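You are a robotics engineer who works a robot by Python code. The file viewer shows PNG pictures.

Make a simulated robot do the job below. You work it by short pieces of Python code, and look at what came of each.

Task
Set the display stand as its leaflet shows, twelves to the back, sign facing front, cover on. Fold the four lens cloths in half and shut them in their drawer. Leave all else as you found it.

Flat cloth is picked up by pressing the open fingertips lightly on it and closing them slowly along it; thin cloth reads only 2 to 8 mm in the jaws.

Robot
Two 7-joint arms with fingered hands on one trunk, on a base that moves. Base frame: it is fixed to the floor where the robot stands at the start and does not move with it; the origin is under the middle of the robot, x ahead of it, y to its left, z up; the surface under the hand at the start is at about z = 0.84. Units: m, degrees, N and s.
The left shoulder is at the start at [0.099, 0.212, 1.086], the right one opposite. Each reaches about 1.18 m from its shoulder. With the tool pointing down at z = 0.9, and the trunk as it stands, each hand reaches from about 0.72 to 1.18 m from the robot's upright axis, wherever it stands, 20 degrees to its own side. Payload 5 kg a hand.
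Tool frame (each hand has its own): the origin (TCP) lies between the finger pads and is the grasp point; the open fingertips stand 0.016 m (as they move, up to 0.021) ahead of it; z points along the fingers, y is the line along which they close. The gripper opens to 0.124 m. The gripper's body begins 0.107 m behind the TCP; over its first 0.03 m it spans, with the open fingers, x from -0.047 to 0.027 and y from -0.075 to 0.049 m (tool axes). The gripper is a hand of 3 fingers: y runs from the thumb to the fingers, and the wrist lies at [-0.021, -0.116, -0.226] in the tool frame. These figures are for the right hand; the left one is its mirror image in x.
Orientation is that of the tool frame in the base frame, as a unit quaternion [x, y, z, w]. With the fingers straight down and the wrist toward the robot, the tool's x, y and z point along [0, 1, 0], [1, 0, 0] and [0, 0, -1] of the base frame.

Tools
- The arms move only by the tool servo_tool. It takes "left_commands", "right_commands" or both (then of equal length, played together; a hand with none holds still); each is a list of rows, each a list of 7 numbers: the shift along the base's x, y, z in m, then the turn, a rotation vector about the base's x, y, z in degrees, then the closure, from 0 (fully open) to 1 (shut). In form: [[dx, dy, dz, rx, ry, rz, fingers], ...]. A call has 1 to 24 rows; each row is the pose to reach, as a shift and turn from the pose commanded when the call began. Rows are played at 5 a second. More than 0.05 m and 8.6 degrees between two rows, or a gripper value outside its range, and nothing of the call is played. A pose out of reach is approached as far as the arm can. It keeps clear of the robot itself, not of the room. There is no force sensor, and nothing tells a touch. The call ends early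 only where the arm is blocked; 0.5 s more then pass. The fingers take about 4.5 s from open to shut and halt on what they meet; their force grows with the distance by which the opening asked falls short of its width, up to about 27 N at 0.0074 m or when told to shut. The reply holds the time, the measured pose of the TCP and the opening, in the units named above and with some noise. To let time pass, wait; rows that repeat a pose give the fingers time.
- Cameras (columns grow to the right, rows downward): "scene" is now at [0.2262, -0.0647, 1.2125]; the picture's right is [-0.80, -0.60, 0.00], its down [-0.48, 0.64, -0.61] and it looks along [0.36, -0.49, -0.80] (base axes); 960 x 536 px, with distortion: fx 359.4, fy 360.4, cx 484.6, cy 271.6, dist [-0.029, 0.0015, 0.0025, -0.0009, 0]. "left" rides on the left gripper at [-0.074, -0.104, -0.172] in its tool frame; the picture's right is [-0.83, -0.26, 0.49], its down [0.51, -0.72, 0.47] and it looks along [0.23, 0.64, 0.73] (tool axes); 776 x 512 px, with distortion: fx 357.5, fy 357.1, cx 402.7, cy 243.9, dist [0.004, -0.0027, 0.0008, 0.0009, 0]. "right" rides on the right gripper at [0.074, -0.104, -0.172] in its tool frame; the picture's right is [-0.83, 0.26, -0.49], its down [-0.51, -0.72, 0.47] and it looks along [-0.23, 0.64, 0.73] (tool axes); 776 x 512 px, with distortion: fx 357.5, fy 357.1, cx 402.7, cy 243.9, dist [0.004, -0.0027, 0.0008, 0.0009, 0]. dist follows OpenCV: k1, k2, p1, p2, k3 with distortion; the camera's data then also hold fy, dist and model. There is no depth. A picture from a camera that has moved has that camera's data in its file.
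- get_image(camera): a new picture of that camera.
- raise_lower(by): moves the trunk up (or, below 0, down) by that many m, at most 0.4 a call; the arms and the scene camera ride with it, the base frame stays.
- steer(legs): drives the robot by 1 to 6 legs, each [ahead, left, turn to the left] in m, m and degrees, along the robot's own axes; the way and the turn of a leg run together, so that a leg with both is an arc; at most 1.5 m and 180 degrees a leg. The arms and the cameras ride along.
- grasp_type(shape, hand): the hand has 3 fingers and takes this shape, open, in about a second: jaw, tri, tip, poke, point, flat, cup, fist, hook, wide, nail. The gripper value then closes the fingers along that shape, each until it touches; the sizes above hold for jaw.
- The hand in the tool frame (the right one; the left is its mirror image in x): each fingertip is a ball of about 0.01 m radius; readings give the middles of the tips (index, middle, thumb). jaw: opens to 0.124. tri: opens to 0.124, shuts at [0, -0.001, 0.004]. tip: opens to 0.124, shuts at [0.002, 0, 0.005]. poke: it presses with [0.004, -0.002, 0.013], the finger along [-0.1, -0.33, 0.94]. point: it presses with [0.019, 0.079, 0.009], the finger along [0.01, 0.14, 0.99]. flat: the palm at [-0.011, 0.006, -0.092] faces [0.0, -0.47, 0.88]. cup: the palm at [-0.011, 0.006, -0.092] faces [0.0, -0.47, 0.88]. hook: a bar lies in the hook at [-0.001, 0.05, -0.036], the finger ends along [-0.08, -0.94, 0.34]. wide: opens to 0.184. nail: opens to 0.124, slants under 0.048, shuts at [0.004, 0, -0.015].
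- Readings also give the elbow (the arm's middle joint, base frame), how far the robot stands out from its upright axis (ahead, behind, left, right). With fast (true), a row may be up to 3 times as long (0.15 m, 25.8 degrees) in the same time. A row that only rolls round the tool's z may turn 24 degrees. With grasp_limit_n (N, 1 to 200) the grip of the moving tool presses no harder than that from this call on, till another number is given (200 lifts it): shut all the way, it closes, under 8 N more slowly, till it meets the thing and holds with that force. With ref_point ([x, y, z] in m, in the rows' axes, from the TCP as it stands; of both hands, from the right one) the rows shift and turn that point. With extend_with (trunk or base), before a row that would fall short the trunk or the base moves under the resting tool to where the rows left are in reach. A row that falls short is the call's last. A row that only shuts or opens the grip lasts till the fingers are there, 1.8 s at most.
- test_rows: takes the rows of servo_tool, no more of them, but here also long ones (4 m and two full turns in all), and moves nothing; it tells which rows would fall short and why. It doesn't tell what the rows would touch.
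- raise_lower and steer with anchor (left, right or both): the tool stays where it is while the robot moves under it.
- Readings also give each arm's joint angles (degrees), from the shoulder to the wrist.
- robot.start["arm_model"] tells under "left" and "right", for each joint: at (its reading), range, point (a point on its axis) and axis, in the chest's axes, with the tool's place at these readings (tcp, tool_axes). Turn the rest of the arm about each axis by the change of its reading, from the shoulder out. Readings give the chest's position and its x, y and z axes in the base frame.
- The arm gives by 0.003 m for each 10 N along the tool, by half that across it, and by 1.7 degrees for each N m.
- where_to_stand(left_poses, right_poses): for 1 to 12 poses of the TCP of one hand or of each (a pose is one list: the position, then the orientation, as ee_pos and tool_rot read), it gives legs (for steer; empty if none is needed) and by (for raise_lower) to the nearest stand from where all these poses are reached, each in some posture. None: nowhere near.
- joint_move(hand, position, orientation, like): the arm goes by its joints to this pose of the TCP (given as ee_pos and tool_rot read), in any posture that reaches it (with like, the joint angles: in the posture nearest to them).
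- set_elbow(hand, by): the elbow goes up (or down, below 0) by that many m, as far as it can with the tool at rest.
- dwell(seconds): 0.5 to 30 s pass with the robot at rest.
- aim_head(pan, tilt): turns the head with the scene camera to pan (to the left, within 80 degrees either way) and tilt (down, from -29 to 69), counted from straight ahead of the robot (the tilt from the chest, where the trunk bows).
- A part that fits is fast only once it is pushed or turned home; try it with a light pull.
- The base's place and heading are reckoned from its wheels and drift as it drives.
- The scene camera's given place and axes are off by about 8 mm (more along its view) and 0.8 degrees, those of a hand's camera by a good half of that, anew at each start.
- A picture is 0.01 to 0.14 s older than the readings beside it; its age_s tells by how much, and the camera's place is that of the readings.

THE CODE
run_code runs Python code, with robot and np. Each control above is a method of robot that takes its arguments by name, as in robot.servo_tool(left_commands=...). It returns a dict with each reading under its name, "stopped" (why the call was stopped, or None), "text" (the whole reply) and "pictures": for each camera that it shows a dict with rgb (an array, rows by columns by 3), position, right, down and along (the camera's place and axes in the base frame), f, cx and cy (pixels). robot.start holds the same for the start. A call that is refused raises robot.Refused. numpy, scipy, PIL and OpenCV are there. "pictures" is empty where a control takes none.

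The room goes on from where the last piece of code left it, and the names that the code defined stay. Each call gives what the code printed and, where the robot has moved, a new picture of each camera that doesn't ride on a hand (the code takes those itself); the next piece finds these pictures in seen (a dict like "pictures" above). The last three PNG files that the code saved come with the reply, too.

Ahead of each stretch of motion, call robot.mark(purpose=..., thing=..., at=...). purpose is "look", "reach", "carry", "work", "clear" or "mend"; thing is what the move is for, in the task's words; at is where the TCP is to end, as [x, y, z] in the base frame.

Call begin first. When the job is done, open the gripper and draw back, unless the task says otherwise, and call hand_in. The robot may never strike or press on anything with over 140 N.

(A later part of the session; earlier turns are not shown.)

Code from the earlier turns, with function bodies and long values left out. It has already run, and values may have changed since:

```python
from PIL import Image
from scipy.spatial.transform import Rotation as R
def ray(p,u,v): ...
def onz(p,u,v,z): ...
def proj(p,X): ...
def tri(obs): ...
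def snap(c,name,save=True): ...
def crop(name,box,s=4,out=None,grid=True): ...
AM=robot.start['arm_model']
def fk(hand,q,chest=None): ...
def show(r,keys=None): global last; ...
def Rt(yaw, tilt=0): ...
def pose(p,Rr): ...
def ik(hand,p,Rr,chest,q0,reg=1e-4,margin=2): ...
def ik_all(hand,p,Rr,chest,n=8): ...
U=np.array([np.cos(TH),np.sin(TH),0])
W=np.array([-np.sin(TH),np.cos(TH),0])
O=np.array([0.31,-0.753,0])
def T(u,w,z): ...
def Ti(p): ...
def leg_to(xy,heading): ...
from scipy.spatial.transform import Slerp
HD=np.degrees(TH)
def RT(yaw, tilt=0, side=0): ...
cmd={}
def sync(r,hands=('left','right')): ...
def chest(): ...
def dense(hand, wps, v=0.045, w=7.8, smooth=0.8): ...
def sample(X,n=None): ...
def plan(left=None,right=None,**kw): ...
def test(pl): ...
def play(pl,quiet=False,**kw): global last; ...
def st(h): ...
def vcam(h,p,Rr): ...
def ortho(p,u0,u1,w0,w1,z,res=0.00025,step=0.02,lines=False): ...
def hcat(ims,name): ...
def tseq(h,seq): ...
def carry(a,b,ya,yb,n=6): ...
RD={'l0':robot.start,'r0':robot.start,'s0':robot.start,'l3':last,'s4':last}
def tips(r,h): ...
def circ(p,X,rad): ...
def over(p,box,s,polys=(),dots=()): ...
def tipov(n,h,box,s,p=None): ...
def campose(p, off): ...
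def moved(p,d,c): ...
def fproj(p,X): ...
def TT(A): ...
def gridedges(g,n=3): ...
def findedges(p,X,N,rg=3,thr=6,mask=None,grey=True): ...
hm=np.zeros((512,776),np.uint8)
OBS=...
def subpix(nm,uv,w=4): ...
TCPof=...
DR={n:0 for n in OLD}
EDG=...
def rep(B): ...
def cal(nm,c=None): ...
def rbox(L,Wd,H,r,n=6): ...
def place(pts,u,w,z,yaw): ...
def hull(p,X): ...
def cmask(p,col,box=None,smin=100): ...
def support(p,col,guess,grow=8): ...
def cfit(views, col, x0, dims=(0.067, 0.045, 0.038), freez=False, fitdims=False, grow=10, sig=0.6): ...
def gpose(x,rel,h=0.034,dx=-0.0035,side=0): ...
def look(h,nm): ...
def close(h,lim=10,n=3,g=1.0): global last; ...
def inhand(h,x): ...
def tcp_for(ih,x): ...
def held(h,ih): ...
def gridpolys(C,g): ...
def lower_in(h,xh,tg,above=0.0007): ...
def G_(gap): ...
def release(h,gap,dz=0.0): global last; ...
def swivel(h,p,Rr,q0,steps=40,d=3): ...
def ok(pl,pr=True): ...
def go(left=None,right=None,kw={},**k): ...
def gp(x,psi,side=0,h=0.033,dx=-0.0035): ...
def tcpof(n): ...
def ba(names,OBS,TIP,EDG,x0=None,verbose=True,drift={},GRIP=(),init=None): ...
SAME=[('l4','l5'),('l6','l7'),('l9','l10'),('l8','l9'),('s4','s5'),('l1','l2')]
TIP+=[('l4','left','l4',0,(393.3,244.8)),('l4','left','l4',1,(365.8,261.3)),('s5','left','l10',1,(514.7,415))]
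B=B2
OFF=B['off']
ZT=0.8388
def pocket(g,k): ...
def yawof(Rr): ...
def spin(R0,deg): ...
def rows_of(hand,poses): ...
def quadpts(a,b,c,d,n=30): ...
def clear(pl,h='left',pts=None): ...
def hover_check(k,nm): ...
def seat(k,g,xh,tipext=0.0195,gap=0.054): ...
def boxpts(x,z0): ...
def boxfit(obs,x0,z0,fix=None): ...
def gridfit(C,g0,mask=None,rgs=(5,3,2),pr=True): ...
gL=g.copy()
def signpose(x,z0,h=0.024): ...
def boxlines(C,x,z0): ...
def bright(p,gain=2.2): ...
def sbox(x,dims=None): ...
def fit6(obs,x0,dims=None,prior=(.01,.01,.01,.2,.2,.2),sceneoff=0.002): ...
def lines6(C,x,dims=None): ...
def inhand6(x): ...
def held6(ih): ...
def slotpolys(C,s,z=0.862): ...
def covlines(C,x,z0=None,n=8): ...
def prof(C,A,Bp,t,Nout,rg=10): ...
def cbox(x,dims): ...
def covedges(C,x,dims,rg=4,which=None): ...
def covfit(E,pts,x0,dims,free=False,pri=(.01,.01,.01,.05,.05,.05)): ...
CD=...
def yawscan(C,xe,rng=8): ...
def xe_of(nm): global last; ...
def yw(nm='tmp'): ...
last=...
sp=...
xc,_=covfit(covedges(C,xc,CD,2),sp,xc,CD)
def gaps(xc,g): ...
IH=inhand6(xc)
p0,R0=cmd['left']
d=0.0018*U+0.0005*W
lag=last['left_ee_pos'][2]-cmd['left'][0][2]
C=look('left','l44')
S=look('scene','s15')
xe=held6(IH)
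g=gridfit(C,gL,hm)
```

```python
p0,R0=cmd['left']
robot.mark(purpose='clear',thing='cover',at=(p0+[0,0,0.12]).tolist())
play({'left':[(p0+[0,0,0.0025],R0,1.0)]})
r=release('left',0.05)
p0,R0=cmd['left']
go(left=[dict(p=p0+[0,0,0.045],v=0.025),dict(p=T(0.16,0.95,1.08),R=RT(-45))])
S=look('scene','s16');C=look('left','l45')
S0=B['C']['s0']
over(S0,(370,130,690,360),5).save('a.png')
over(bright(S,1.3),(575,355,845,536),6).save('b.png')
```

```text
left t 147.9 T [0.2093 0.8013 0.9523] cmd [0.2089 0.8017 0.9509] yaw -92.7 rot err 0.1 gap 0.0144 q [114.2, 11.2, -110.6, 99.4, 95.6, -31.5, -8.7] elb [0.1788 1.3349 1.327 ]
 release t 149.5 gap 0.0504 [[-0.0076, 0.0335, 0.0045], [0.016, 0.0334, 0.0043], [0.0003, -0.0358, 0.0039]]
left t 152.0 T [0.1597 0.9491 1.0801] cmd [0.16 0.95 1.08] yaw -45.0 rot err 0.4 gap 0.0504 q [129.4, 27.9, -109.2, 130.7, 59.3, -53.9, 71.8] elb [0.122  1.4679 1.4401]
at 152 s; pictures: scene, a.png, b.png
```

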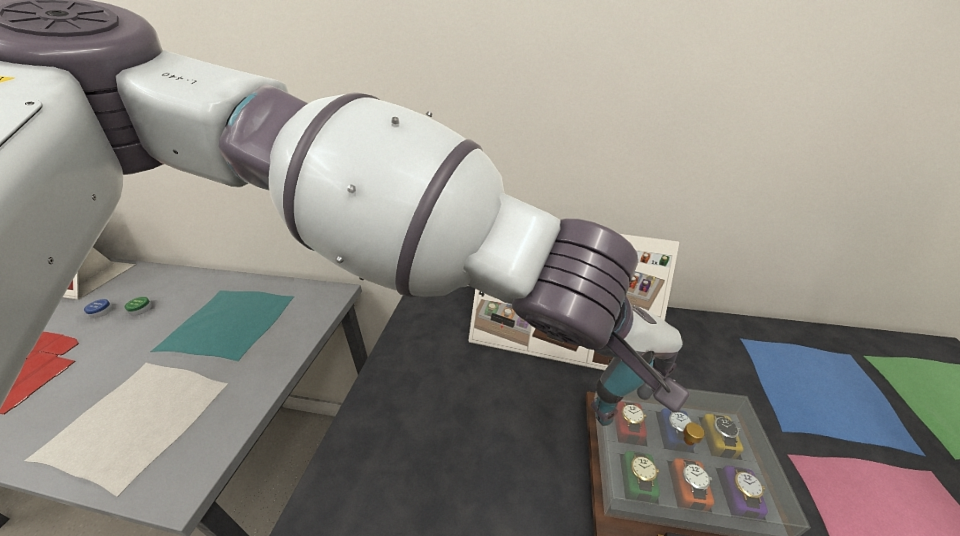

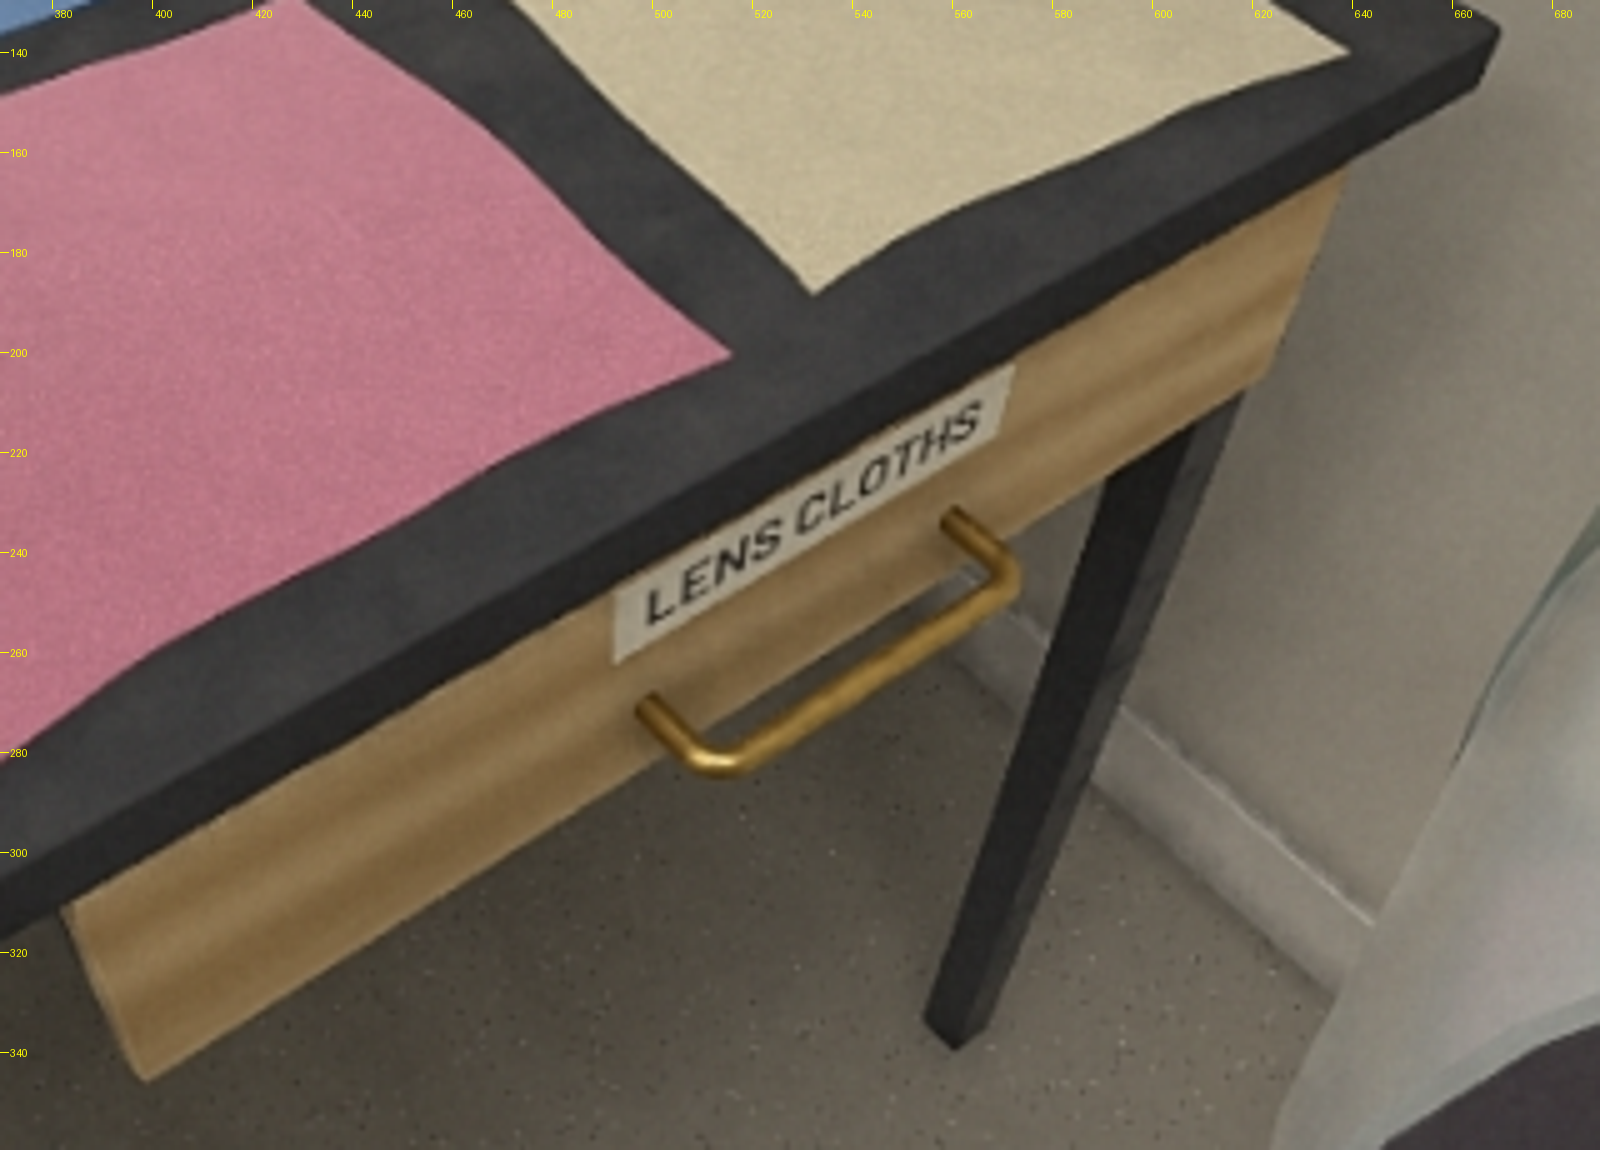

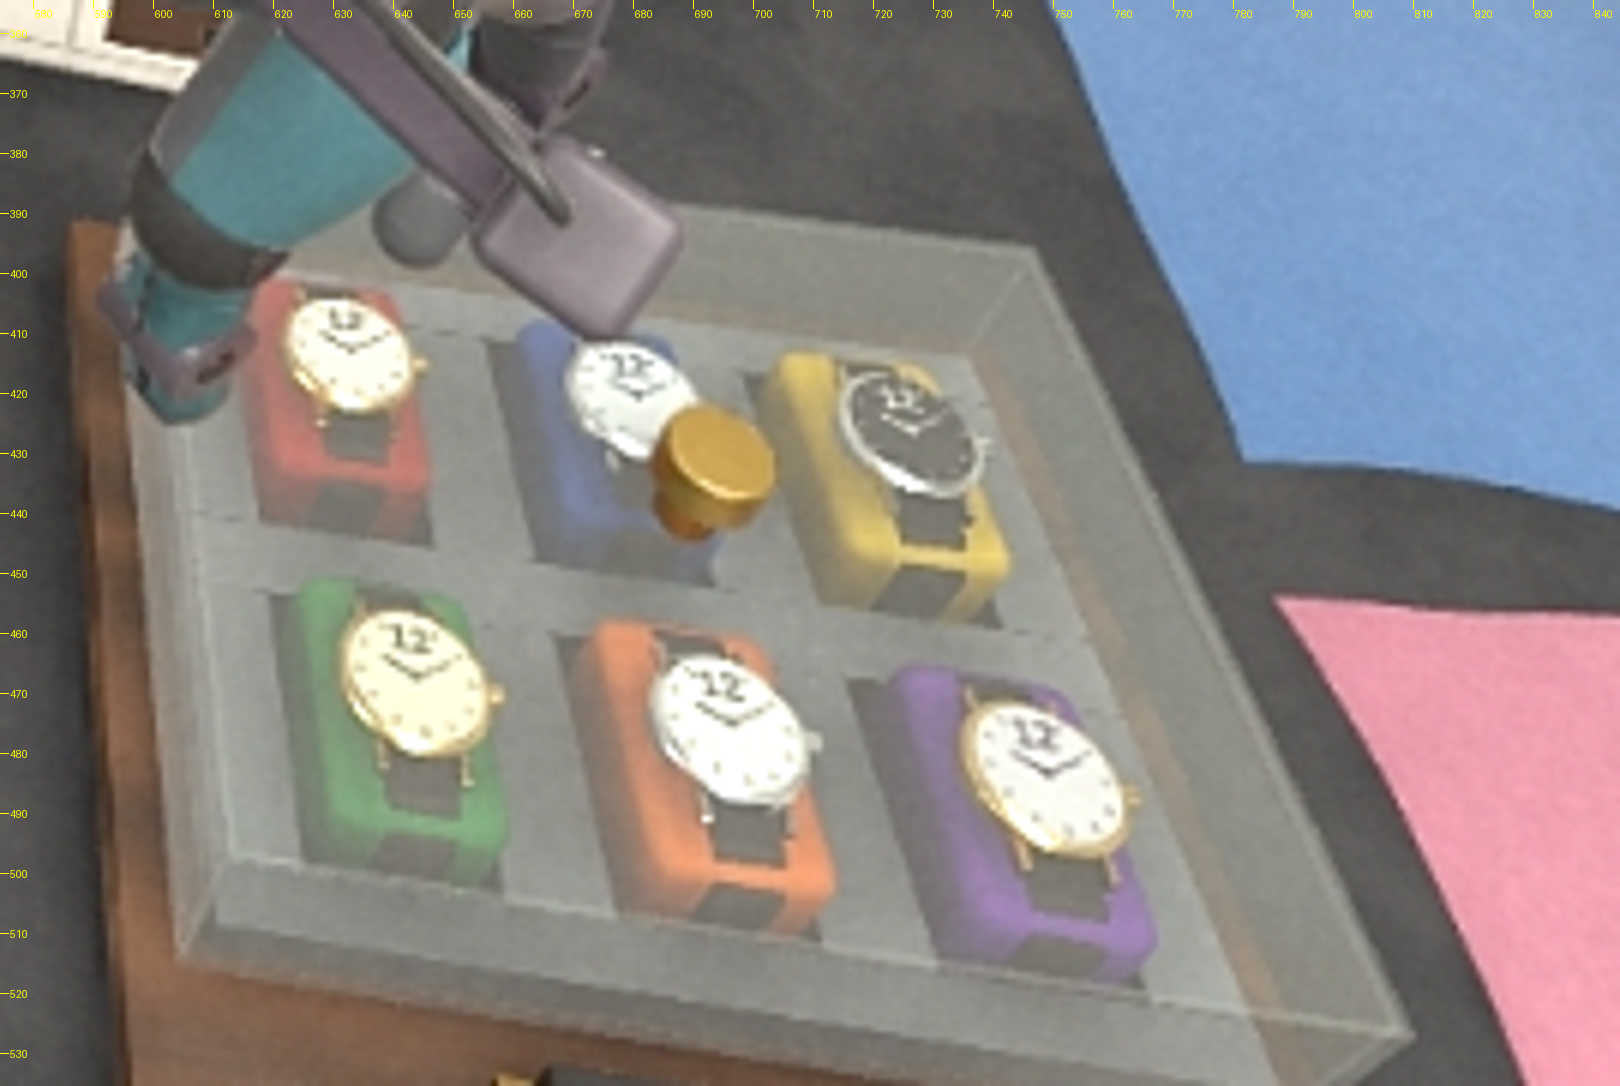

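```python
xcv,_=covfit([],[(S,'BRt',(747,395.5)),(S,'FLt',(612.3,497.3)),(S,'FLb',(603.7,514)),(S,'FRt',(810,526.5)),(S,'K',(694.5,429.7)),(cal('s15'),'BLt',(599.7,377.3)),(cal('s15'),'BLb',(594,396))],np.array([0.209,0.8035,0.858,0,0,0]),CD)
def onu(p,u_,v_,u0):
    d=ray(p,u_,v_);o=np.array(p['position']);return Ti(o+d*((O+u0*U-o)@U)/(d@U))
print('table FR',Ti(onz(S0,669.5,136,ZT)),'edge',Ti(onz(S0,370,302,ZT)),'under',onu(S0,665,146.5,-0.012))
print('leg',Ti(onz(S0,560.5,339.5,0)),Ti(onz(S0,554.5,333,0)),Ti(onz(S0,566.5,335,0)))
print('baseboard',Ti(onz(S0,636,330,0)),Ti(onz(S0,588,288,0)),Ti(onz(S0,558,262,0)))
for u0 in (-0.01,0.0,0.01):
    print(u0,'drawer BL',onu(S0,398.5,345.5,u0),'BR',onu(S0,622.5,205,u0),'TL',onu(S0,383,310,u0),'TR',onu(S0,639,163,u0),'h1',onu(S0,499,270,u0),'h2',onu(S0,559.5,232.5,u0))
print('bar',Ti(onz(S0,540,266,0.72)),Ti(onz(S0,540,266,0.74)))
print('cloths',{n:[Ti(onz(S0,a,b,ZT))[:2].tolist() for a,b in uv] for n,uv in dict(pink=[(298.5,181.5),(428,128),(516,200.3),(369.5,282.5)],blue=[(262,101.5),(374,70.3),(425,119),(296,164)],green=[(386,66),(470,39),(537,74.5),(448,110)],cream=[(453,116),(551,84),(640,140),(532,188.5)]).items()})
over(B['C']['s2'],(600,480,700,536),8).save('a.png')
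```

```text
n 0 res 0.46 0.9 pos [0.2118 0.8048 0.8609] rot [-0.12 -0.55 -0.04] sd [0.0022 0.0021 0.0024] [0.32 0.35 0.14] scene off [0.0001 0.     0.0001] dims [0.2129 0.2663 0.0603 0.0027]
table FR [-0.0224 -0.0066  0.8388] edge [-0.0153  0.6001  0.8388] under [-0.012  -0.0327  0.8003]
leg [0.0152 0.0404 0.    ] [0.0481 0.0394 0.    ] [0.0147 0.0095 0.    ]
baseboard [-0.1322 -0.2156  0.    ] [ 0.1113 -0.2133  0.    ] [ 0.2837 -0.2111  0.    ]
-0.01 drawer BL [-0.01    0.5883  0.6936] BR [-0.01    0.042   0.6841] TL [-0.01    0.5887  0.8013] TR [-0.01    0.0443  0.7933] h1 [-0.01    0.3876  0.728 ] h2 [-0.01    0.2438  0.7274]
0.0 drawer BL [0.     0.5867 0.6748] BR [0.     0.0206 0.6649] TL [-0.      0.5871  0.7865] TR [0.     0.023  0.7782] h1 [-0.      0.3787  0.7104] h2 [0.     0.2297 0.7098]
0.01 drawer BL [0.01   0.5851 0.656 ] BR [ 0.01   -0.0008  0.6458] TL [0.01   0.5855 0.7716] TR [0.01   0.0016 0.763 ] h1 [0.01   0.3698 0.6929] h2 [0.01   0.2156 0.6923]
bar [-0.042   0.3214  0.72  ] [-0.0519  0.334   0.74  ]
cloths {'pink': [[0.2643, 0.5883], [0.268, 0.3392], [0.0153, 0.3386], [0.0116, 0.5873]], 'blue': [[0.5673, 0.5575], [0.55, 0.3091], [0.2984, 0.327], [0.3125, 0.5753]], 'green': [[0.5529, 0.2767], [0.5624, 0.0266], [0.3069, 0.0252], [0.2992, 0.273]], 'cream': [[0.2745, 0.2778], [0.255, 0.0315], [0.0024, 0.0498], [0.021, 0.3004]]}
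at 152 s; pictures: a.png
```

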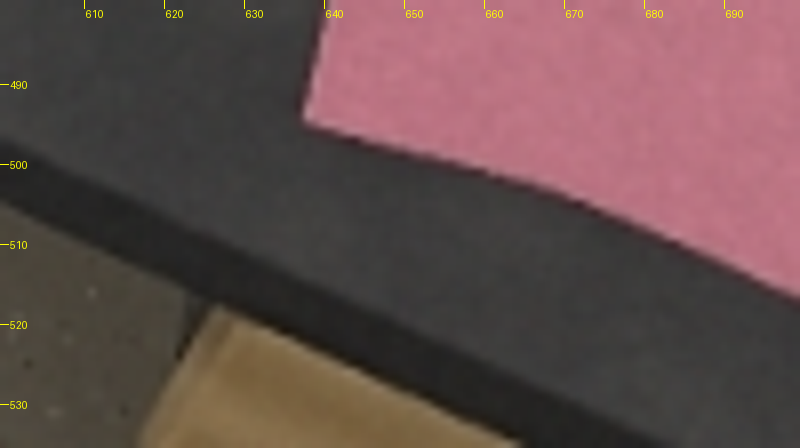

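```python
robot.mark(purpose='look',thing='drawer for the lens cloths',at=list(last['right_ee_pos']))
last=robot.aim_head(pan=-68,tilt=50)
S=look('scene','s17');Cr=look('right','r1')
Image.fromarray(Cr['rgb']).save('b.png')
q=fproj(S,T(-0.05,0.32,0.735))[0];print(q)
over(bright(S,1.3),(int(q[0])-130,int(q[1])-90,int(q[0])+130,int(q[1])+110),6).save('a.png')
```

```text
[516.70064061 248.06046918]
at 154 s; pictures: scene, b.png, a.png
```

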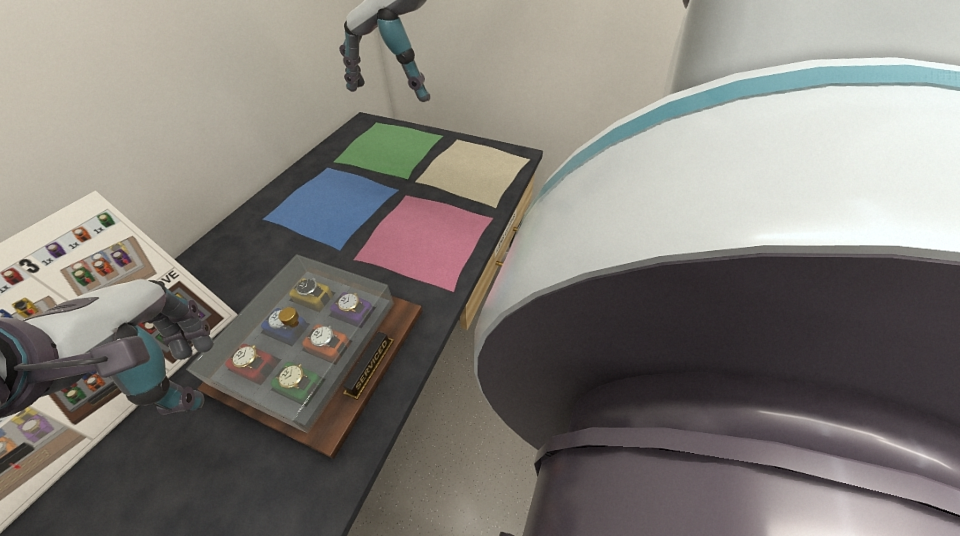

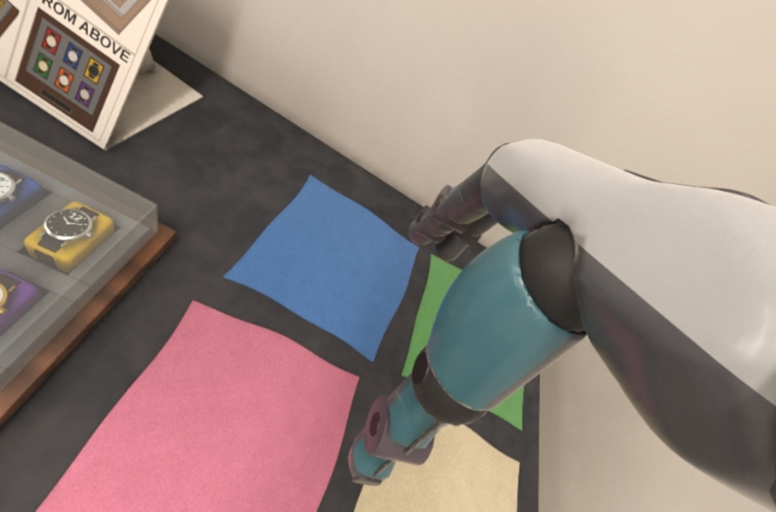

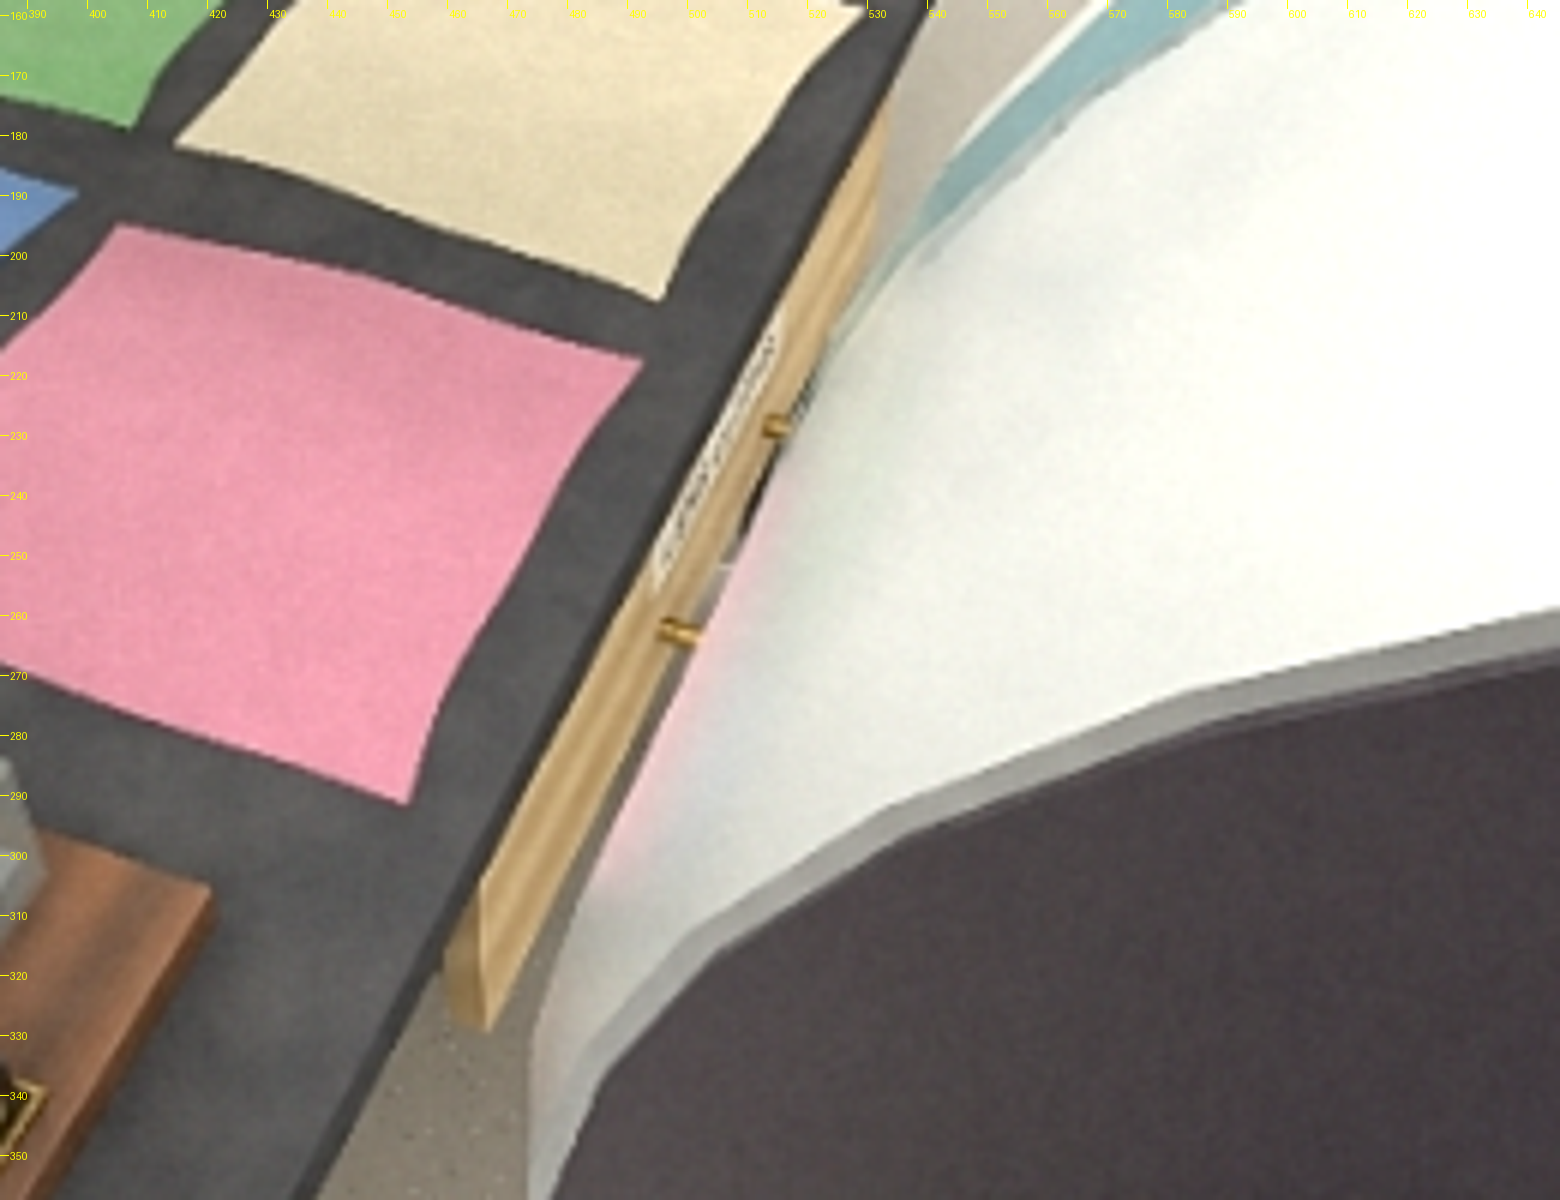

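```python
new={'s17':dict(pinkBR=(405,194.7),pinkFR=(492.7,217.3),pinkFL=(453.5,291.5),pinkBL=(355,259),creamBL=(414.3,181.7),creamFL=(496,207.8),creamFR=(530,158.5),creamBR=(457,140),greenFL=(407.5,179),greenBL=(334,161),greenBR=(376,123),greenFR=(443,136),blueFR=(398.5,189.5),blueBR=(329,168),blueBL=(263,219),blueFL=(340,249),leafTR=(95,191)),
'r1':dict(blueBL=(310,175),blueFL=(224,276),blueFR=(374,361),pinkBL=(194,300),pinkBR=(359,377),greenBL=(431,254),greenFL=(402,375),greenFR=(523,431),creamBR=(520,462),leafBR=(105,149)),
's0':dict(pinkFR=(516,200.3),creamFL=(532,188.5),creamFR=(640,140),creamBR=(551,84),greenFR=(537,74.5))}
for nm,d in new.items():
    for k,uv in d.items(): OBS.setdefault(k,{})[nm]=subpix(nm,uv)
OBS['h1']={'s0':(499,270),'s17':(495.3,262)};OBS['h2']={'s0':(559.5,232.5),'s17':(513,228.2)};OBS['dBL']={'s0':(398.5,345.5),'s17':(466.7,329.5)}
for n in ('s17','r1'): TCPof[n]=tcpof(n)
C1=cal('r1');tp=tips(RD['r1'],'right')
hcat([over(C1,(395,180,485,280),7,[circ(C1,X,0.009) for X in tp]),over(C1,(330,400,420,500),7,[circ(C1,X,0.011) for X in tp]),over(cal('s17'),(330,40,445,115),5,[circ(cal('s17'),X,0.009) for X in tp])],'a')
names2=['s0','s2','s4','l1','l2','r0','s17','r1','l6','l3','l4','l5','l9','l10','s5','l8']
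B3=ba(names2,OBS,TIP,EDG,drift=DR,GRIP=[('l5','left','red',-0.0031),('l10','left','blue2',-0.0025)],init=B,verbose=False)
for c,o in B3['off'].items():print(c,(o[:3]*1e3).round(1),np.degrees(o[3:]).round(2))
for n in ('r0','r1','s17'):print(n,(B3['per'][n][:3]*1e3).round(1),np.degrees(B3['per'][n][3:]).round(2))
for k,X in B3['X'].items():
    if k[:4] in('pink','blue','gree','crea') or k in('h1','h2','dBL'):print(k,Ti(X))
```

```text
Traceback (most recent call last):
  File "code79", line 12, in <module>
    B3=ba(names2,OBS,TIP,EDG,drift=DR,GRIP=[('l5','left','red',-0.0031),('l10','left','blue2',-0.0025)],init=B,verbose=False)
  File "code29", line 54, in ba
    s=least_squares(res,x0,x_scale=0.01,max_nfev=15)
  File "code29", line 37, in res
    e=fproj(C[n],true_(tips(RD[hn],h)[i],hn))[0]-uv;out.append(e/1.0)
                 ~~~~~^^^^^^^^^^^^^^^^^^^^^^
  File "code29", line 34, in true_
    def true_(tp,hn): return moved(moved(dict(position=tp,right=U,down=U,along=U),per[hn],TCPof[hn]),drv(hn,dr),c0)['position']
                                                                                  ~~~^^^^
KeyError: 'l0'
at 154 s; pictures: a.png
```

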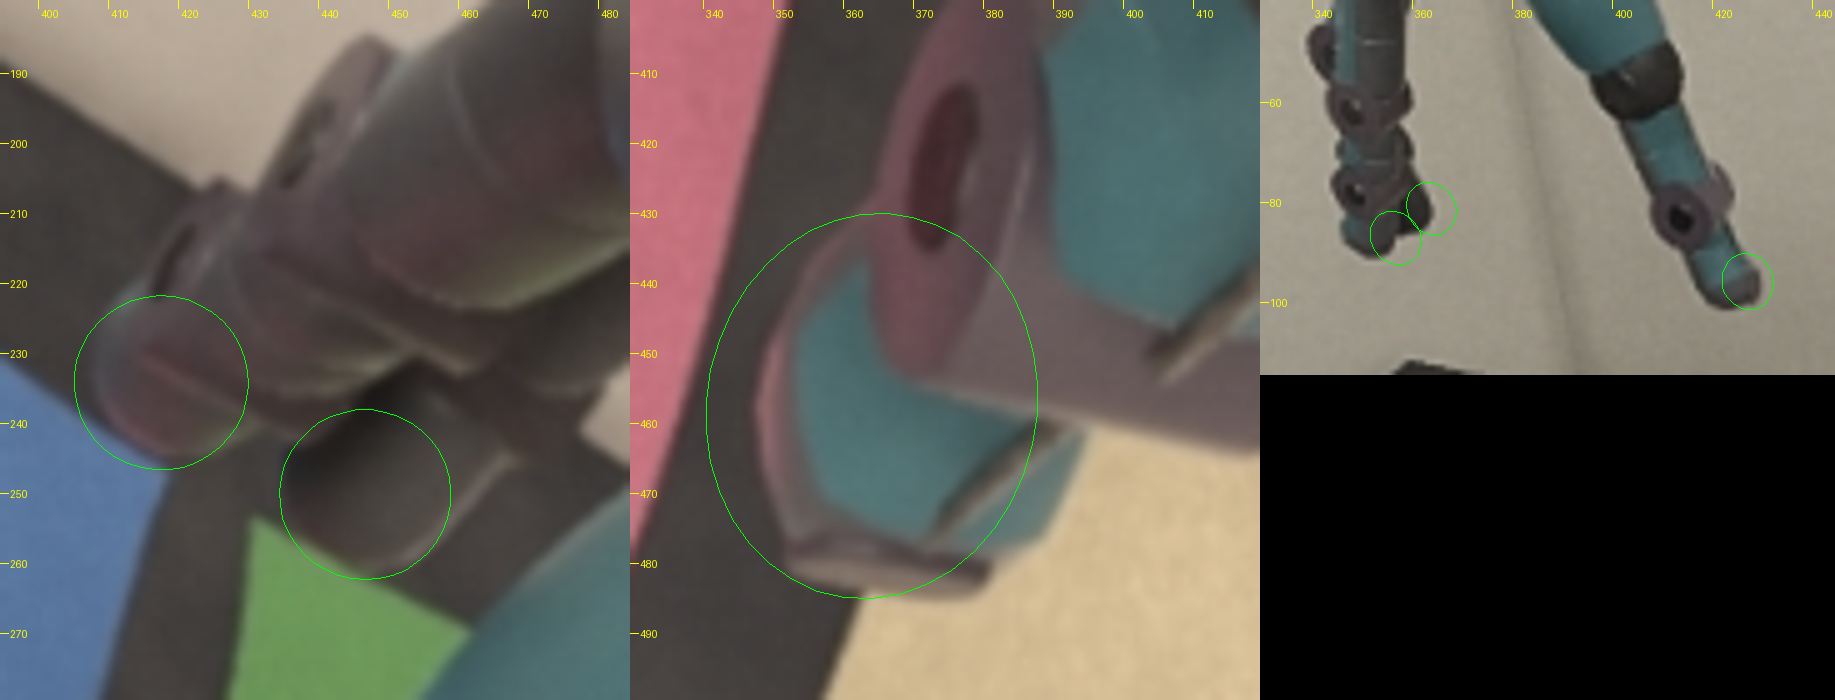

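```python
TIP+=[('r1','right','r1',0,(420.3,232.7)),('r1','right','r1',1,(447.3,249)),('s17','right','r1',0,(351.3,86)),('s17','right','r1',1,(358.7,81)),('s17','right','r1',2,(423.5,95.8))]
SAME.append(('r0','r1'))
B3=ba(names2+['l0'],OBS,TIP,EDG,drift=DR,GRIP=[('l5','left','red',-0.0031),('l10','left','blue2',-0.0025)],init=B,verbose=False)
for c,o in B3['off'].items():print(c,(o[:3]*1e3).round(1),np.degrees(o[3:]).round(2))
for n in ('r0','r1','s17'):print(n,(B3['per'][n][:3]*1e3).round(1),np.degrees(B3['per'][n][3:]).round(2))
for k,X in B3['X'].items():
    if k[:4] in('pink','blue','gree','crea') or k in('h1','h2','dBL'):print(k,Ti(X))
S0=B3['C']['s0'];zb=(B3['X']['h1'][2]+B3['X']['h2'][2])/2
print('bar',Ti(onz(S0,540,267,zb)),Ti(onz(S0,522,278.5,zb)),Ti(onz(S0,565,250,zb)))
```

```text
scene [-2.7  1.1 -1.7] [-0.3   0.57  0.36]
left [-2.3  1.3 -3.9] [-0.17 -0.05 -0.06]
right [-1.  -0.2 -0.8] [0.31 0.37 0.25]
r0 [5.5 2.6 1.4] [-0.07 -0.12 -0.02]
r1 [5.7 2.2 1.7] [-0.08 -0.15 -0.04]
s17 [-0.5  0.4 -0.1] [0.03 0.03 0.03]
pinkBL [0.2639 0.588  0.8386]
pinkBR [0.2673 0.3377 0.8383]
pinkFL [0.0111 0.5879 0.8391]
blueFL [0.3108 0.5746 0.8386]
blueBL [0.5629 0.5573 0.8397]
blueBR [0.5487 0.3077 0.8385]
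blueFR [0.2967 0.3247 0.8382]
greenBL [0.5504 0.2775 0.8387]
greenFL [0.2984 0.2726 0.8379]
greenBR [0.5593 0.0265 0.8388]
creamBL [0.2732 0.2759 0.8383]
green [0.147  1.0929 0.882 ]
blue [0.272  1.061  0.8875]
blue2 [0.2724 1.0605 0.8886]
pinkFR [0.014  0.3379 0.8384]
creamFL [0.0204 0.2986 0.8381]
creamFR [0.0016 0.0491 0.8384]
creamBR [0.2543 0.0259 0.8386]
greenFR [0.305  0.0238 0.8386]
h1 [-0.015   0.3901  0.7344]
h2 [-0.0185  0.2526  0.7389]
dBL [-0.0152  0.5886  0.7007]
bar [-0.0535  0.3328  0.7366] [-0.053   0.3725  0.7366] [-0.0526  0.2724  0.7366]
at 154 s; pictures: none, as the robot has not moved
```

```python
OFF=dict(OFF);OFF['right']=B3['off']['right']
BAR=T(-0.054,0.321,0.7366)
def simq(pl,h,q=None,ch=None,pr=True):
    q=np.array(last[h+'_joint angles'] if q is None else q,float);out=[]
    for p,Rr,g in pl[h]:
        q,e,jp=ik(h,p,Rr,ch or chest(),q,margin=1);out.append((q.copy(),Ti(jp[3]),e))
    if pr:
        for q,el,e in out[::max(1,len(out)//6)]+out[-1:]:print('  ',q.round(),el.round(2),round(e,4))
    return out
for tilt,yaw in ((60,0),(70,0),(60,-10)):
    Rg=RT(yaw,tilt);zt=Rg.apply([0,0,1]);pg=BAR-0.004*zt
    wp=[dict(p=T(-0.12,0.37,1.05),R=RT(yaw,25)),dict(p=pg-0.12*zt,R=Rg),dict(p=pg),dict(p=pg-0.34*U)]
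    pl=plan(right=wp);print(tilt,yaw,ok(pl));simq(pl,'right')
```

```text
TEST: right hand would fall short: row 16, 17, 18, 19, 20, 21, 22, 23, 24 (row 16: joint 2, 3 at its end (1 is at the shoulder); short by 0.011 m and 0.0 degrees; another posture of the arm reaches the last pose; with extend_with the robot looks for a place from which the rows are in reach)
60 0 False
   [ 15. 146. -41. 112.  25.  17. 105.] [-0.24  0.56  1.68] 0.0
   [ 56. 136. -74. 124.  17.  11.  85.] [-0.48  0.49  1.57] 0.0001
   [  92.  144. -108.  120.   11.   24.   65.] [-0.65  0.54  1.41] 0.0001
   [ 127.  146. -137.   95.   13.   49.   44.] [-0.66  0.56  1.17] 0.0001
   [ 154.  146. -146.   73.    1.   59.   46.] [-0.56  0.57  1.02] 0.0132
   [ 144.  146. -146.   66.    6.   73.   44.] [-0.6   0.57  1.07] 0.0275
   [ 149.  146. -146.   37.    3.  102.   48.] [-0.58  0.57  1.04] 0.0396
   [ 150.  146. -146.   34.    3.  104.   48.] [-0.58  0.57  1.04] 0.0385
TEST: right hand would fall short: row 14, 15, 16, 17, 18, 19, 20, 21, 22, 23, 24 (row 14: joint 2, 3 at its end (1 is at the shoulder); short by 0.024 m and 3.0 degrees; another posture of the arm reaches the last pose; with extend_with the robot looks for a place from which the rows are in reach)
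70 0 False
   [ 15. 146. -41. 112.  25.  17. 105.] [-0.24  0.56  1.68] 0.0
   [ 57. 136. -75. 124.  17.  11.  84.] [-0.48  0.49  1.57] 0.0001
   [  94.  144. -110.  119.   11.   25.   64.] [-0.65  0.54  1.4 ] 0.0001
   [ 131.  146. -140.   90.   17.   57.   39.] [-0.65  0.57  1.15] 0.0003
   [ 161.  146. -146.   63.    0.   73.   47.] [-0.52  0.57  0.99] 0.0324
   [ 156.  146. -146.   51.    4.   89.   46.] [-0.55  0.57  1.01] 0.0399
   [ 160.  146. -146.   22.    5.  114.   49.] [-0.53  0.57  0.99] 0.029
   [ 160.  146. -146.   20.    5.  114.   49.] [-0.52  0.57  0.99] 0.0308
TEST: right hand would fall short: row 13, 14, 15, 16, 17, 18, 19, 20, 21, 22, 23, 24 (row 13: joint 2, 3 at its end (1 is at the shoulder); short by 0.017 m and 2.0 degrees; another posture of the arm reaches the last pose; with extend_with the robot looks for a place from which the rows are in reach)
60 -10 False
   [ 15. 146. -41. 112.  25.  17. 105.] [-0.24  0.56  1.68] 0.0
   [ 59. 136. -76. 126.  17.   4.  87.] [-0.49  0.5   1.56] 0.0002
   [  95.  146. -112.  124.   30.   15.   47.] [-0.67  0.56  1.39] 0.0002
   [ 126.  146. -144.   98.   34.   47.   23.] [-0.66  0.57  1.18] 0.0002
   [ 149.  146. -146.   80.   10.   49.   40.] [-0.58  0.57  1.04] 0.0424
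   [ 137.  146. -146.   71.   15.   67.   40.] [-0.63  0.57  1.11] 0.0614
   [ 157.  146. -146.   23.    5.  107.   48.] [-0.54  0.57  1.01] 0.0694
   [ 157.  146. -146.   23.    5.  107.   48.] [-0.54  0.57  1.01] 0.0694
at 154 s; pictures: scene
```

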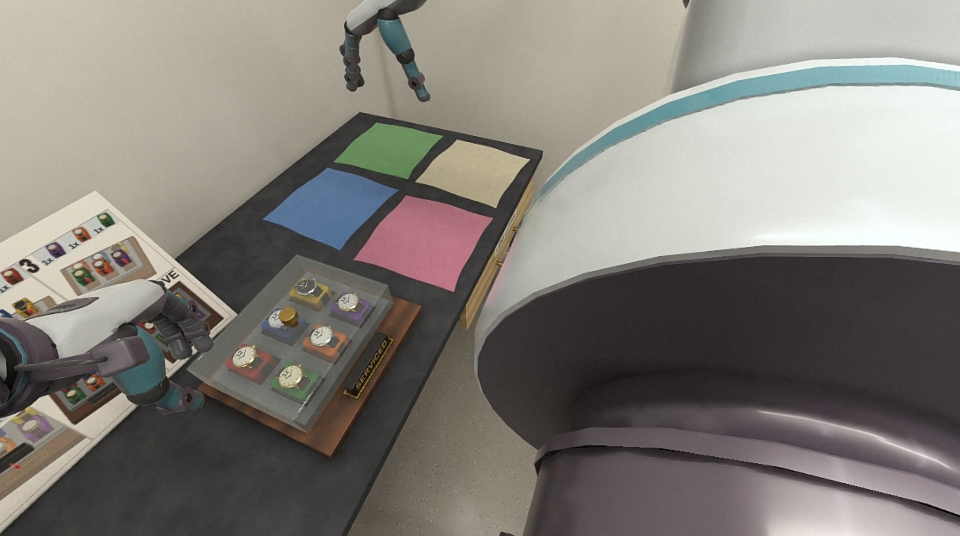

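```python
sync(last,['right'])
sw=swivel('right',*cmd['right'],last['right_joint angles'],70,4)
for q,el,m in sw[::5]:print(q.round(),el.round(2),round(m))
Rg=RT(0,60);zt=Rg.apply([0,0,1]);pg=BAR-0.004*zt
wp=[dict(p=T(-0.12,0.37,1.05),R=RT(0,25)),dict(p=pg-0.12*zt,R=Rg),dict(p=pg),dict(p=pg-0.32*U)]
pl=plan(right=wp)
for q,el,m in sw[::5]:
    if m>3:
        o=simq(pl,'right',q,pr=False);Q=np.array([a[0] for a in o]);print(el.round(2),'maxerr %.4f'%max(a[2] for a in o),'maxstep',np.abs(np.diff(Q,axis=0)).max().round(),o[-8][0].round(),o[-1][0].round(),o[-1][1].round(2))
```

```text
[-105.  165. -129.  111.  173.  133.  123.] [0.08 0.7  1.06] -39
[ -99.  169. -124.  111.  160.  131.  111.] [0.12 0.73 1.1 ] -33
[ -91.  174. -118.  111.  148.  127.  100.] [0.15 0.77 1.15] -27
[ -82.  178. -111.  111.  136.  121.   91.] [0.17 0.8  1.22] -31
[ -73.  181. -104.  111.  126.  113.   83.] [0.18 0.82 1.29] -34
[-62. 183. -95. 111. 117. 103.  77.] [0.18 0.84 1.37] -36
[-51. 183. -86. 111. 109.  92.  72.] [0.16 0.84 1.46] -36
[-40. 181. -77. 111. 102.  81.  69.] [0.12 0.83 1.53] -34
[-30. 178. -69. 111.  95.  68.  67.] [0.08 0.8  1.6 ] -31
[-19. 173. -61. 111.  87.  56.  67.] [0.02 0.76 1.66] -26
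[-10. 167. -54. 111.  78.  44.  69.] [-0.05  0.71  1.69] -20
[ -2. 160. -48. 111.  67.  34.  74.] [-0.11  0.67  1.71] -13
[  5. 155. -44. 111.  54.  26.  83.] [-0.16  0.62  1.71] -8
[ 10. 150. -42. 111.  40.  21.  94.] [-0.2   0.59  1.7 ] -3
[ 14. 146. -40. 111.  23.  18. 109.] [-0.23  0.57  1.69] 1
[ 17. 143. -38. 111.   8.  17. 122.] [-0.25  0.55  1.67] 4
[ 19. 140. -37. 111.  -7.  17. 135.] [-0.26  0.53  1.66] 7
[ 22. 137. -36. 111. -22.  18. 147.] [-0.28  0.51  1.65] 10
[ 26. 134. -36. 111. -36.  20. 160.] [-0.3   0.49  1.63] 12
[ 31. 129. -35. 111. -50.  24. 171.] [-0.32  0.47  1.6 ] 1
[ 38. 123. -35. 111. -64.  31. 181.] [-0.34  0.44  1.55] -9
[ 48. 116. -37. 111. -74.  40. 187.] [-0.36  0.41  1.49] -15
[ 62. 110. -43. 111. -82.  49. 189.] [-0.37  0.39  1.43] -17
[ 77. 106. -53. 111. -86.  55. 190.] [-0.37  0.38  1.38] -18
[ 92. 103. -64. 111. -89.  60. 190.] [-0.37  0.38  1.35] -18
[107. 102. -76. 111. -92.  64. 190.] [-0.36  0.38  1.32] -18
[123. 102. -89. 111. -94.  67. 190.] [-0.36  0.38  1.29] -18
[ 138.  102. -101.  111.  -96.   71.  190.] [-0.35  0.38  1.27] -18
[-0.25  0.55  1.67] maxerr 0.0408 maxstep 14.0 [ 152.  146. -146.   71.    2.   62.   46.] [ 148.  146. -146.   39.    3.  100.   47.] [-0.58  0.57  1.05]
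[-0.26  0.53  1.66] maxerr 0.0408 maxstep 16.0 [ 152.  146. -146.   71.    2.   62.   46.] [ 148.  146. -146.   39.    3.  100.   47.] [-0.58  0.57  1.05]
[-0.28  0.51  1.65] maxerr 0.0408 maxstep 26.0 [ 152.  146. -146.   71.    2.   62.   46.] [ 148.  146. -146.   39.    3.  100.   47.] [-0.58  0.57  1.05]
[-0.3   0.49  1.63] maxerr 0.0408 maxstep 32.0 [ 152.  146. -146.   71.    2.   62.   46.] [ 148.  146. -146.   39.    3.  100.   47.] [-0.58  0.57  1.05]
at 154 s; pictures: none, as the robot has not moved
```

```python
def chest_at(u,w,hd=0,rise=0.22):
    f=rise/0.22;x=0.083+(0.033-0.083)*f;z=1.098+(1.3146-1.098)*f;pt=np.radians(36.2+(20.3-36.2)*f)
    Rz=R.from_euler('z',HD+hd,degrees=True);A=(Rz*R.from_euler('y',pt)).as_matrix().T
    return T(u,w,0)+Rz.apply([x,0,z]),A
def family(h,p,Rr,ch,n=40):
    out=[]
    for q,jp in ik_all(h,p,Rr,ch,n):
        lo,hi=np.array(AM[h]['range']).T;out.append((q,Ti(jp[3]),min((q-lo).min(),(hi-q).min())))
    return out
ch=chest_at(-0.55,0.47)
for nm,h,p in [('greenR','right',T(0.43,0.055,0.856)),('creamR','right',T(0.13,0.07,0.856)),('pinkR','right',T(0.14,0.37,0.856)),('drawR','right',T(-0.2,0.22,0.735)),('greenL','left',T(0.43,0.245,0.856)),('drawL','left',T(-0.2,0.42,0.735))]:
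    fam=[f for f in family(h,p,RT(0),ch,30) if f[0][1]<90 and f[0][5]<0 and f[0][2]<0];fam.sort(key=lambda f:f[1][2]);print(nm,len(fam))
    for q,el,m in fam[::max(1,len(fam)//4)]:print('   ',q.round(),el.round(2),round(m))
```

```text
greenR 14
    [ 72.  22. -15.  47.  29. -60.  -5.] [-0.13  0.09  1.06] 45
    [ 74.  26. -27.  47.  37. -58.  -1.] [-0.13  0.06  1.08] 45
    [ 75.  29. -33.  47.  42. -56.   2.] [-0.13  0.05  1.09] 45
    [ 80.  33. -51.  47.  53. -51.   8.] [-0.13  0.02  1.12] 45
    [ 108.   34. -124.   47.  105.  -27.   15.] [-0.09  0.01  1.27] 23
creamR 15
    [ 30.  34.  -0. 108.  31. -78.  10.] [-0.4  -0.01  0.92] 36
    [ 30.  39.  -4. 108.  33. -76.  15.] [-0.4  -0.04  0.94] 36
    [ 33.  50. -15. 108.  38. -69.  25.] [-0.4  -0.1   1.01] 36
    [ 46.  64. -39. 108.  42. -57.  40.] [-0.37 -0.16  1.12] 36
    [ 70.  71. -70. 108.  43. -49.  51.] [-0.35 -0.18  1.2 ] 36
pinkR 11
    [ 35.   0. -11. 112.  -4. -89.  11.] [-0.35  0.27  0.85] 23
    [ 39.  15. -24. 112.   6. -89.  28.] [-0.31  0.15  0.88] 26
    [ 41.  18. -27. 112.   8. -89.  31.] [-0.31  0.13  0.89] 26
    [ 59.  37. -55. 112.  22. -82.  57.] [-0.23 -0.01  1.01] 32
    [ 64.  39. -62. 112.  24. -80.  62.] [-0.22 -0.02  1.04] 32
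    [ 76.  43. -76. 112.  29. -75.  71.] [-0.18 -0.04  1.1 ] 32
drawR 9
    [-15.  41. -12. 138.   0. -61.  42.] [-0.68 -0.05  0.99] 6
    [-12.  48. -17. 138.  -2. -62.  51.] [-0.65 -0.09  1.02] 6
    [ 17.  70. -56. 138.  -8. -64.  82.] [-0.49 -0.18  1.11] 6
    [ 54.  73. -97. 138. -11. -66.  96.] [-0.4  -0.19  1.16] 6
    [  70.   71. -114.  138.  -11.  -67.  102.] [-0.37 -0.18  1.18] 6
greenL 0
drawL 18
    [  7.  15. -50. 129. -29. -85.  47.] [-0.58  0.78  0.84] 15
    [ -0.   8. -43. 129. -32. -80.  38.] [-0.64  0.72  0.85] 15
    [ -6.   0. -37. 129. -34. -74.  29.] [-0.69  0.66  0.87] 15
    [  44.   29.  -86.  129.  -11. -100.   85.] [-0.32  0.88  0.91] 15
    [-19. -21. -25. 129. -35. -59.   5.] [-0.76  0.5   0.95] 2
at 154 s; pictures: none, as the robot has not moved
```

```python
def simpath(h,q0,pts,ch=None,wts=None):
    ch=ch or chest();q=np.array(q0,float);t,Rm,_,_=fk(h,q,ch);p0,R0=t,R.from_matrix(Rm);out=[]
    for p1,R1 in pts:
        n=int(max(np.linalg.norm(p1-p0)/0.02,np.degrees((R1*R0.inv()).magnitude())/3,1))+1;sl=Slerp([0,1],R.concatenate([R0,R1]))
        for s in np.arange(1,n+1)/n:
            q,e,jp=ik(h,p0+(p1-p0)*s,sl(s),ch,q,margin=0);out.append((q.copy(),Ti(jp[3]),e))
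        p0,R0=p1,R1
    return out
tests=[([114.2,11.2,-110.6,99.4,95.6,-31.5,-8.7],[(T(.209,.8017,.996),RT(-92.5)),(T(.16,.95,1.08),RT(-45))],[129.4,27.9,-109.2,130.7,59.3,-53.9,71.8],[0.122,1.468,1.44]),
([109.5,11.3,-108.5,116.1,66.5,-38.2,18.9],[(T(.11,.9,.975),RT(-95)),(T(.2315,1.256,.995),RT(-90)),(T(.2315,1.2858,.963),RT(-90))],[112.2,64.8,-107.4,111.8,116.8,-50.5,-57.8],[-.061,1.693,1.304]),
([79.8,35.3,-61.1,67.5,60.2,-52.6,5.8],[(T(.574,1.297,.941),RT(-22)),(T(.38,1.28,.985),RT(-14)),(T(.27,.98,.975),RT(0)),(T(.26,.878,.917),RT(0))],[76.1,10.8,-76.2,107.5,21.2,-101,79.6],[.102,1.33,1.047]),
([84.8,16.9,-56.4,116.5,35.5,-115.1,68.1],[(T(.34,1.3,1.12),RT(0)),(T(.52,1.45,1.0),RT(0))],[82.4,51.7,-57.1,83.6,55.2,-65.1,28.5],[-.005,1.631,1.175])]
for q0,pts,q1,el in tests:
    o=simpath('left',q0,pts)[-1];print(o[0].round(),q1,o[1].round(3),el)
```

```text
[ 131.   27. -110.  130.   60.  -53.   72.] [129.4, 27.9, -109.2, 130.7, 59.3, -53.9, 71.8] [0.12  1.465 1.449] [0.122, 1.468, 1.44]
[ 112.   65. -108.  112.  117.  -51.  -57.] [112.2, 64.8, -107.4, 111.8, 116.8, -50.5, -57.8] [-0.06   1.692  1.305] [-0.061, 1.693, 1.304]
[  76.   11.  -76.  108.   21. -101.   79.] [76.1, 10.8, -76.2, 107.5, 21.2, -101, 79.6] [0.1   1.329 1.043] [0.102, 1.33, 1.047]
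[ 73.  47. -41.  84.  48. -71.  23.] [82.4, 51.7, -57.1, 83.6, 55.2, -65.1, 28.5] [-0.004  1.607  1.121] [-0.005, 1.631, 1.175]
at 154 s; pictures: none, as the robot has not moved
```

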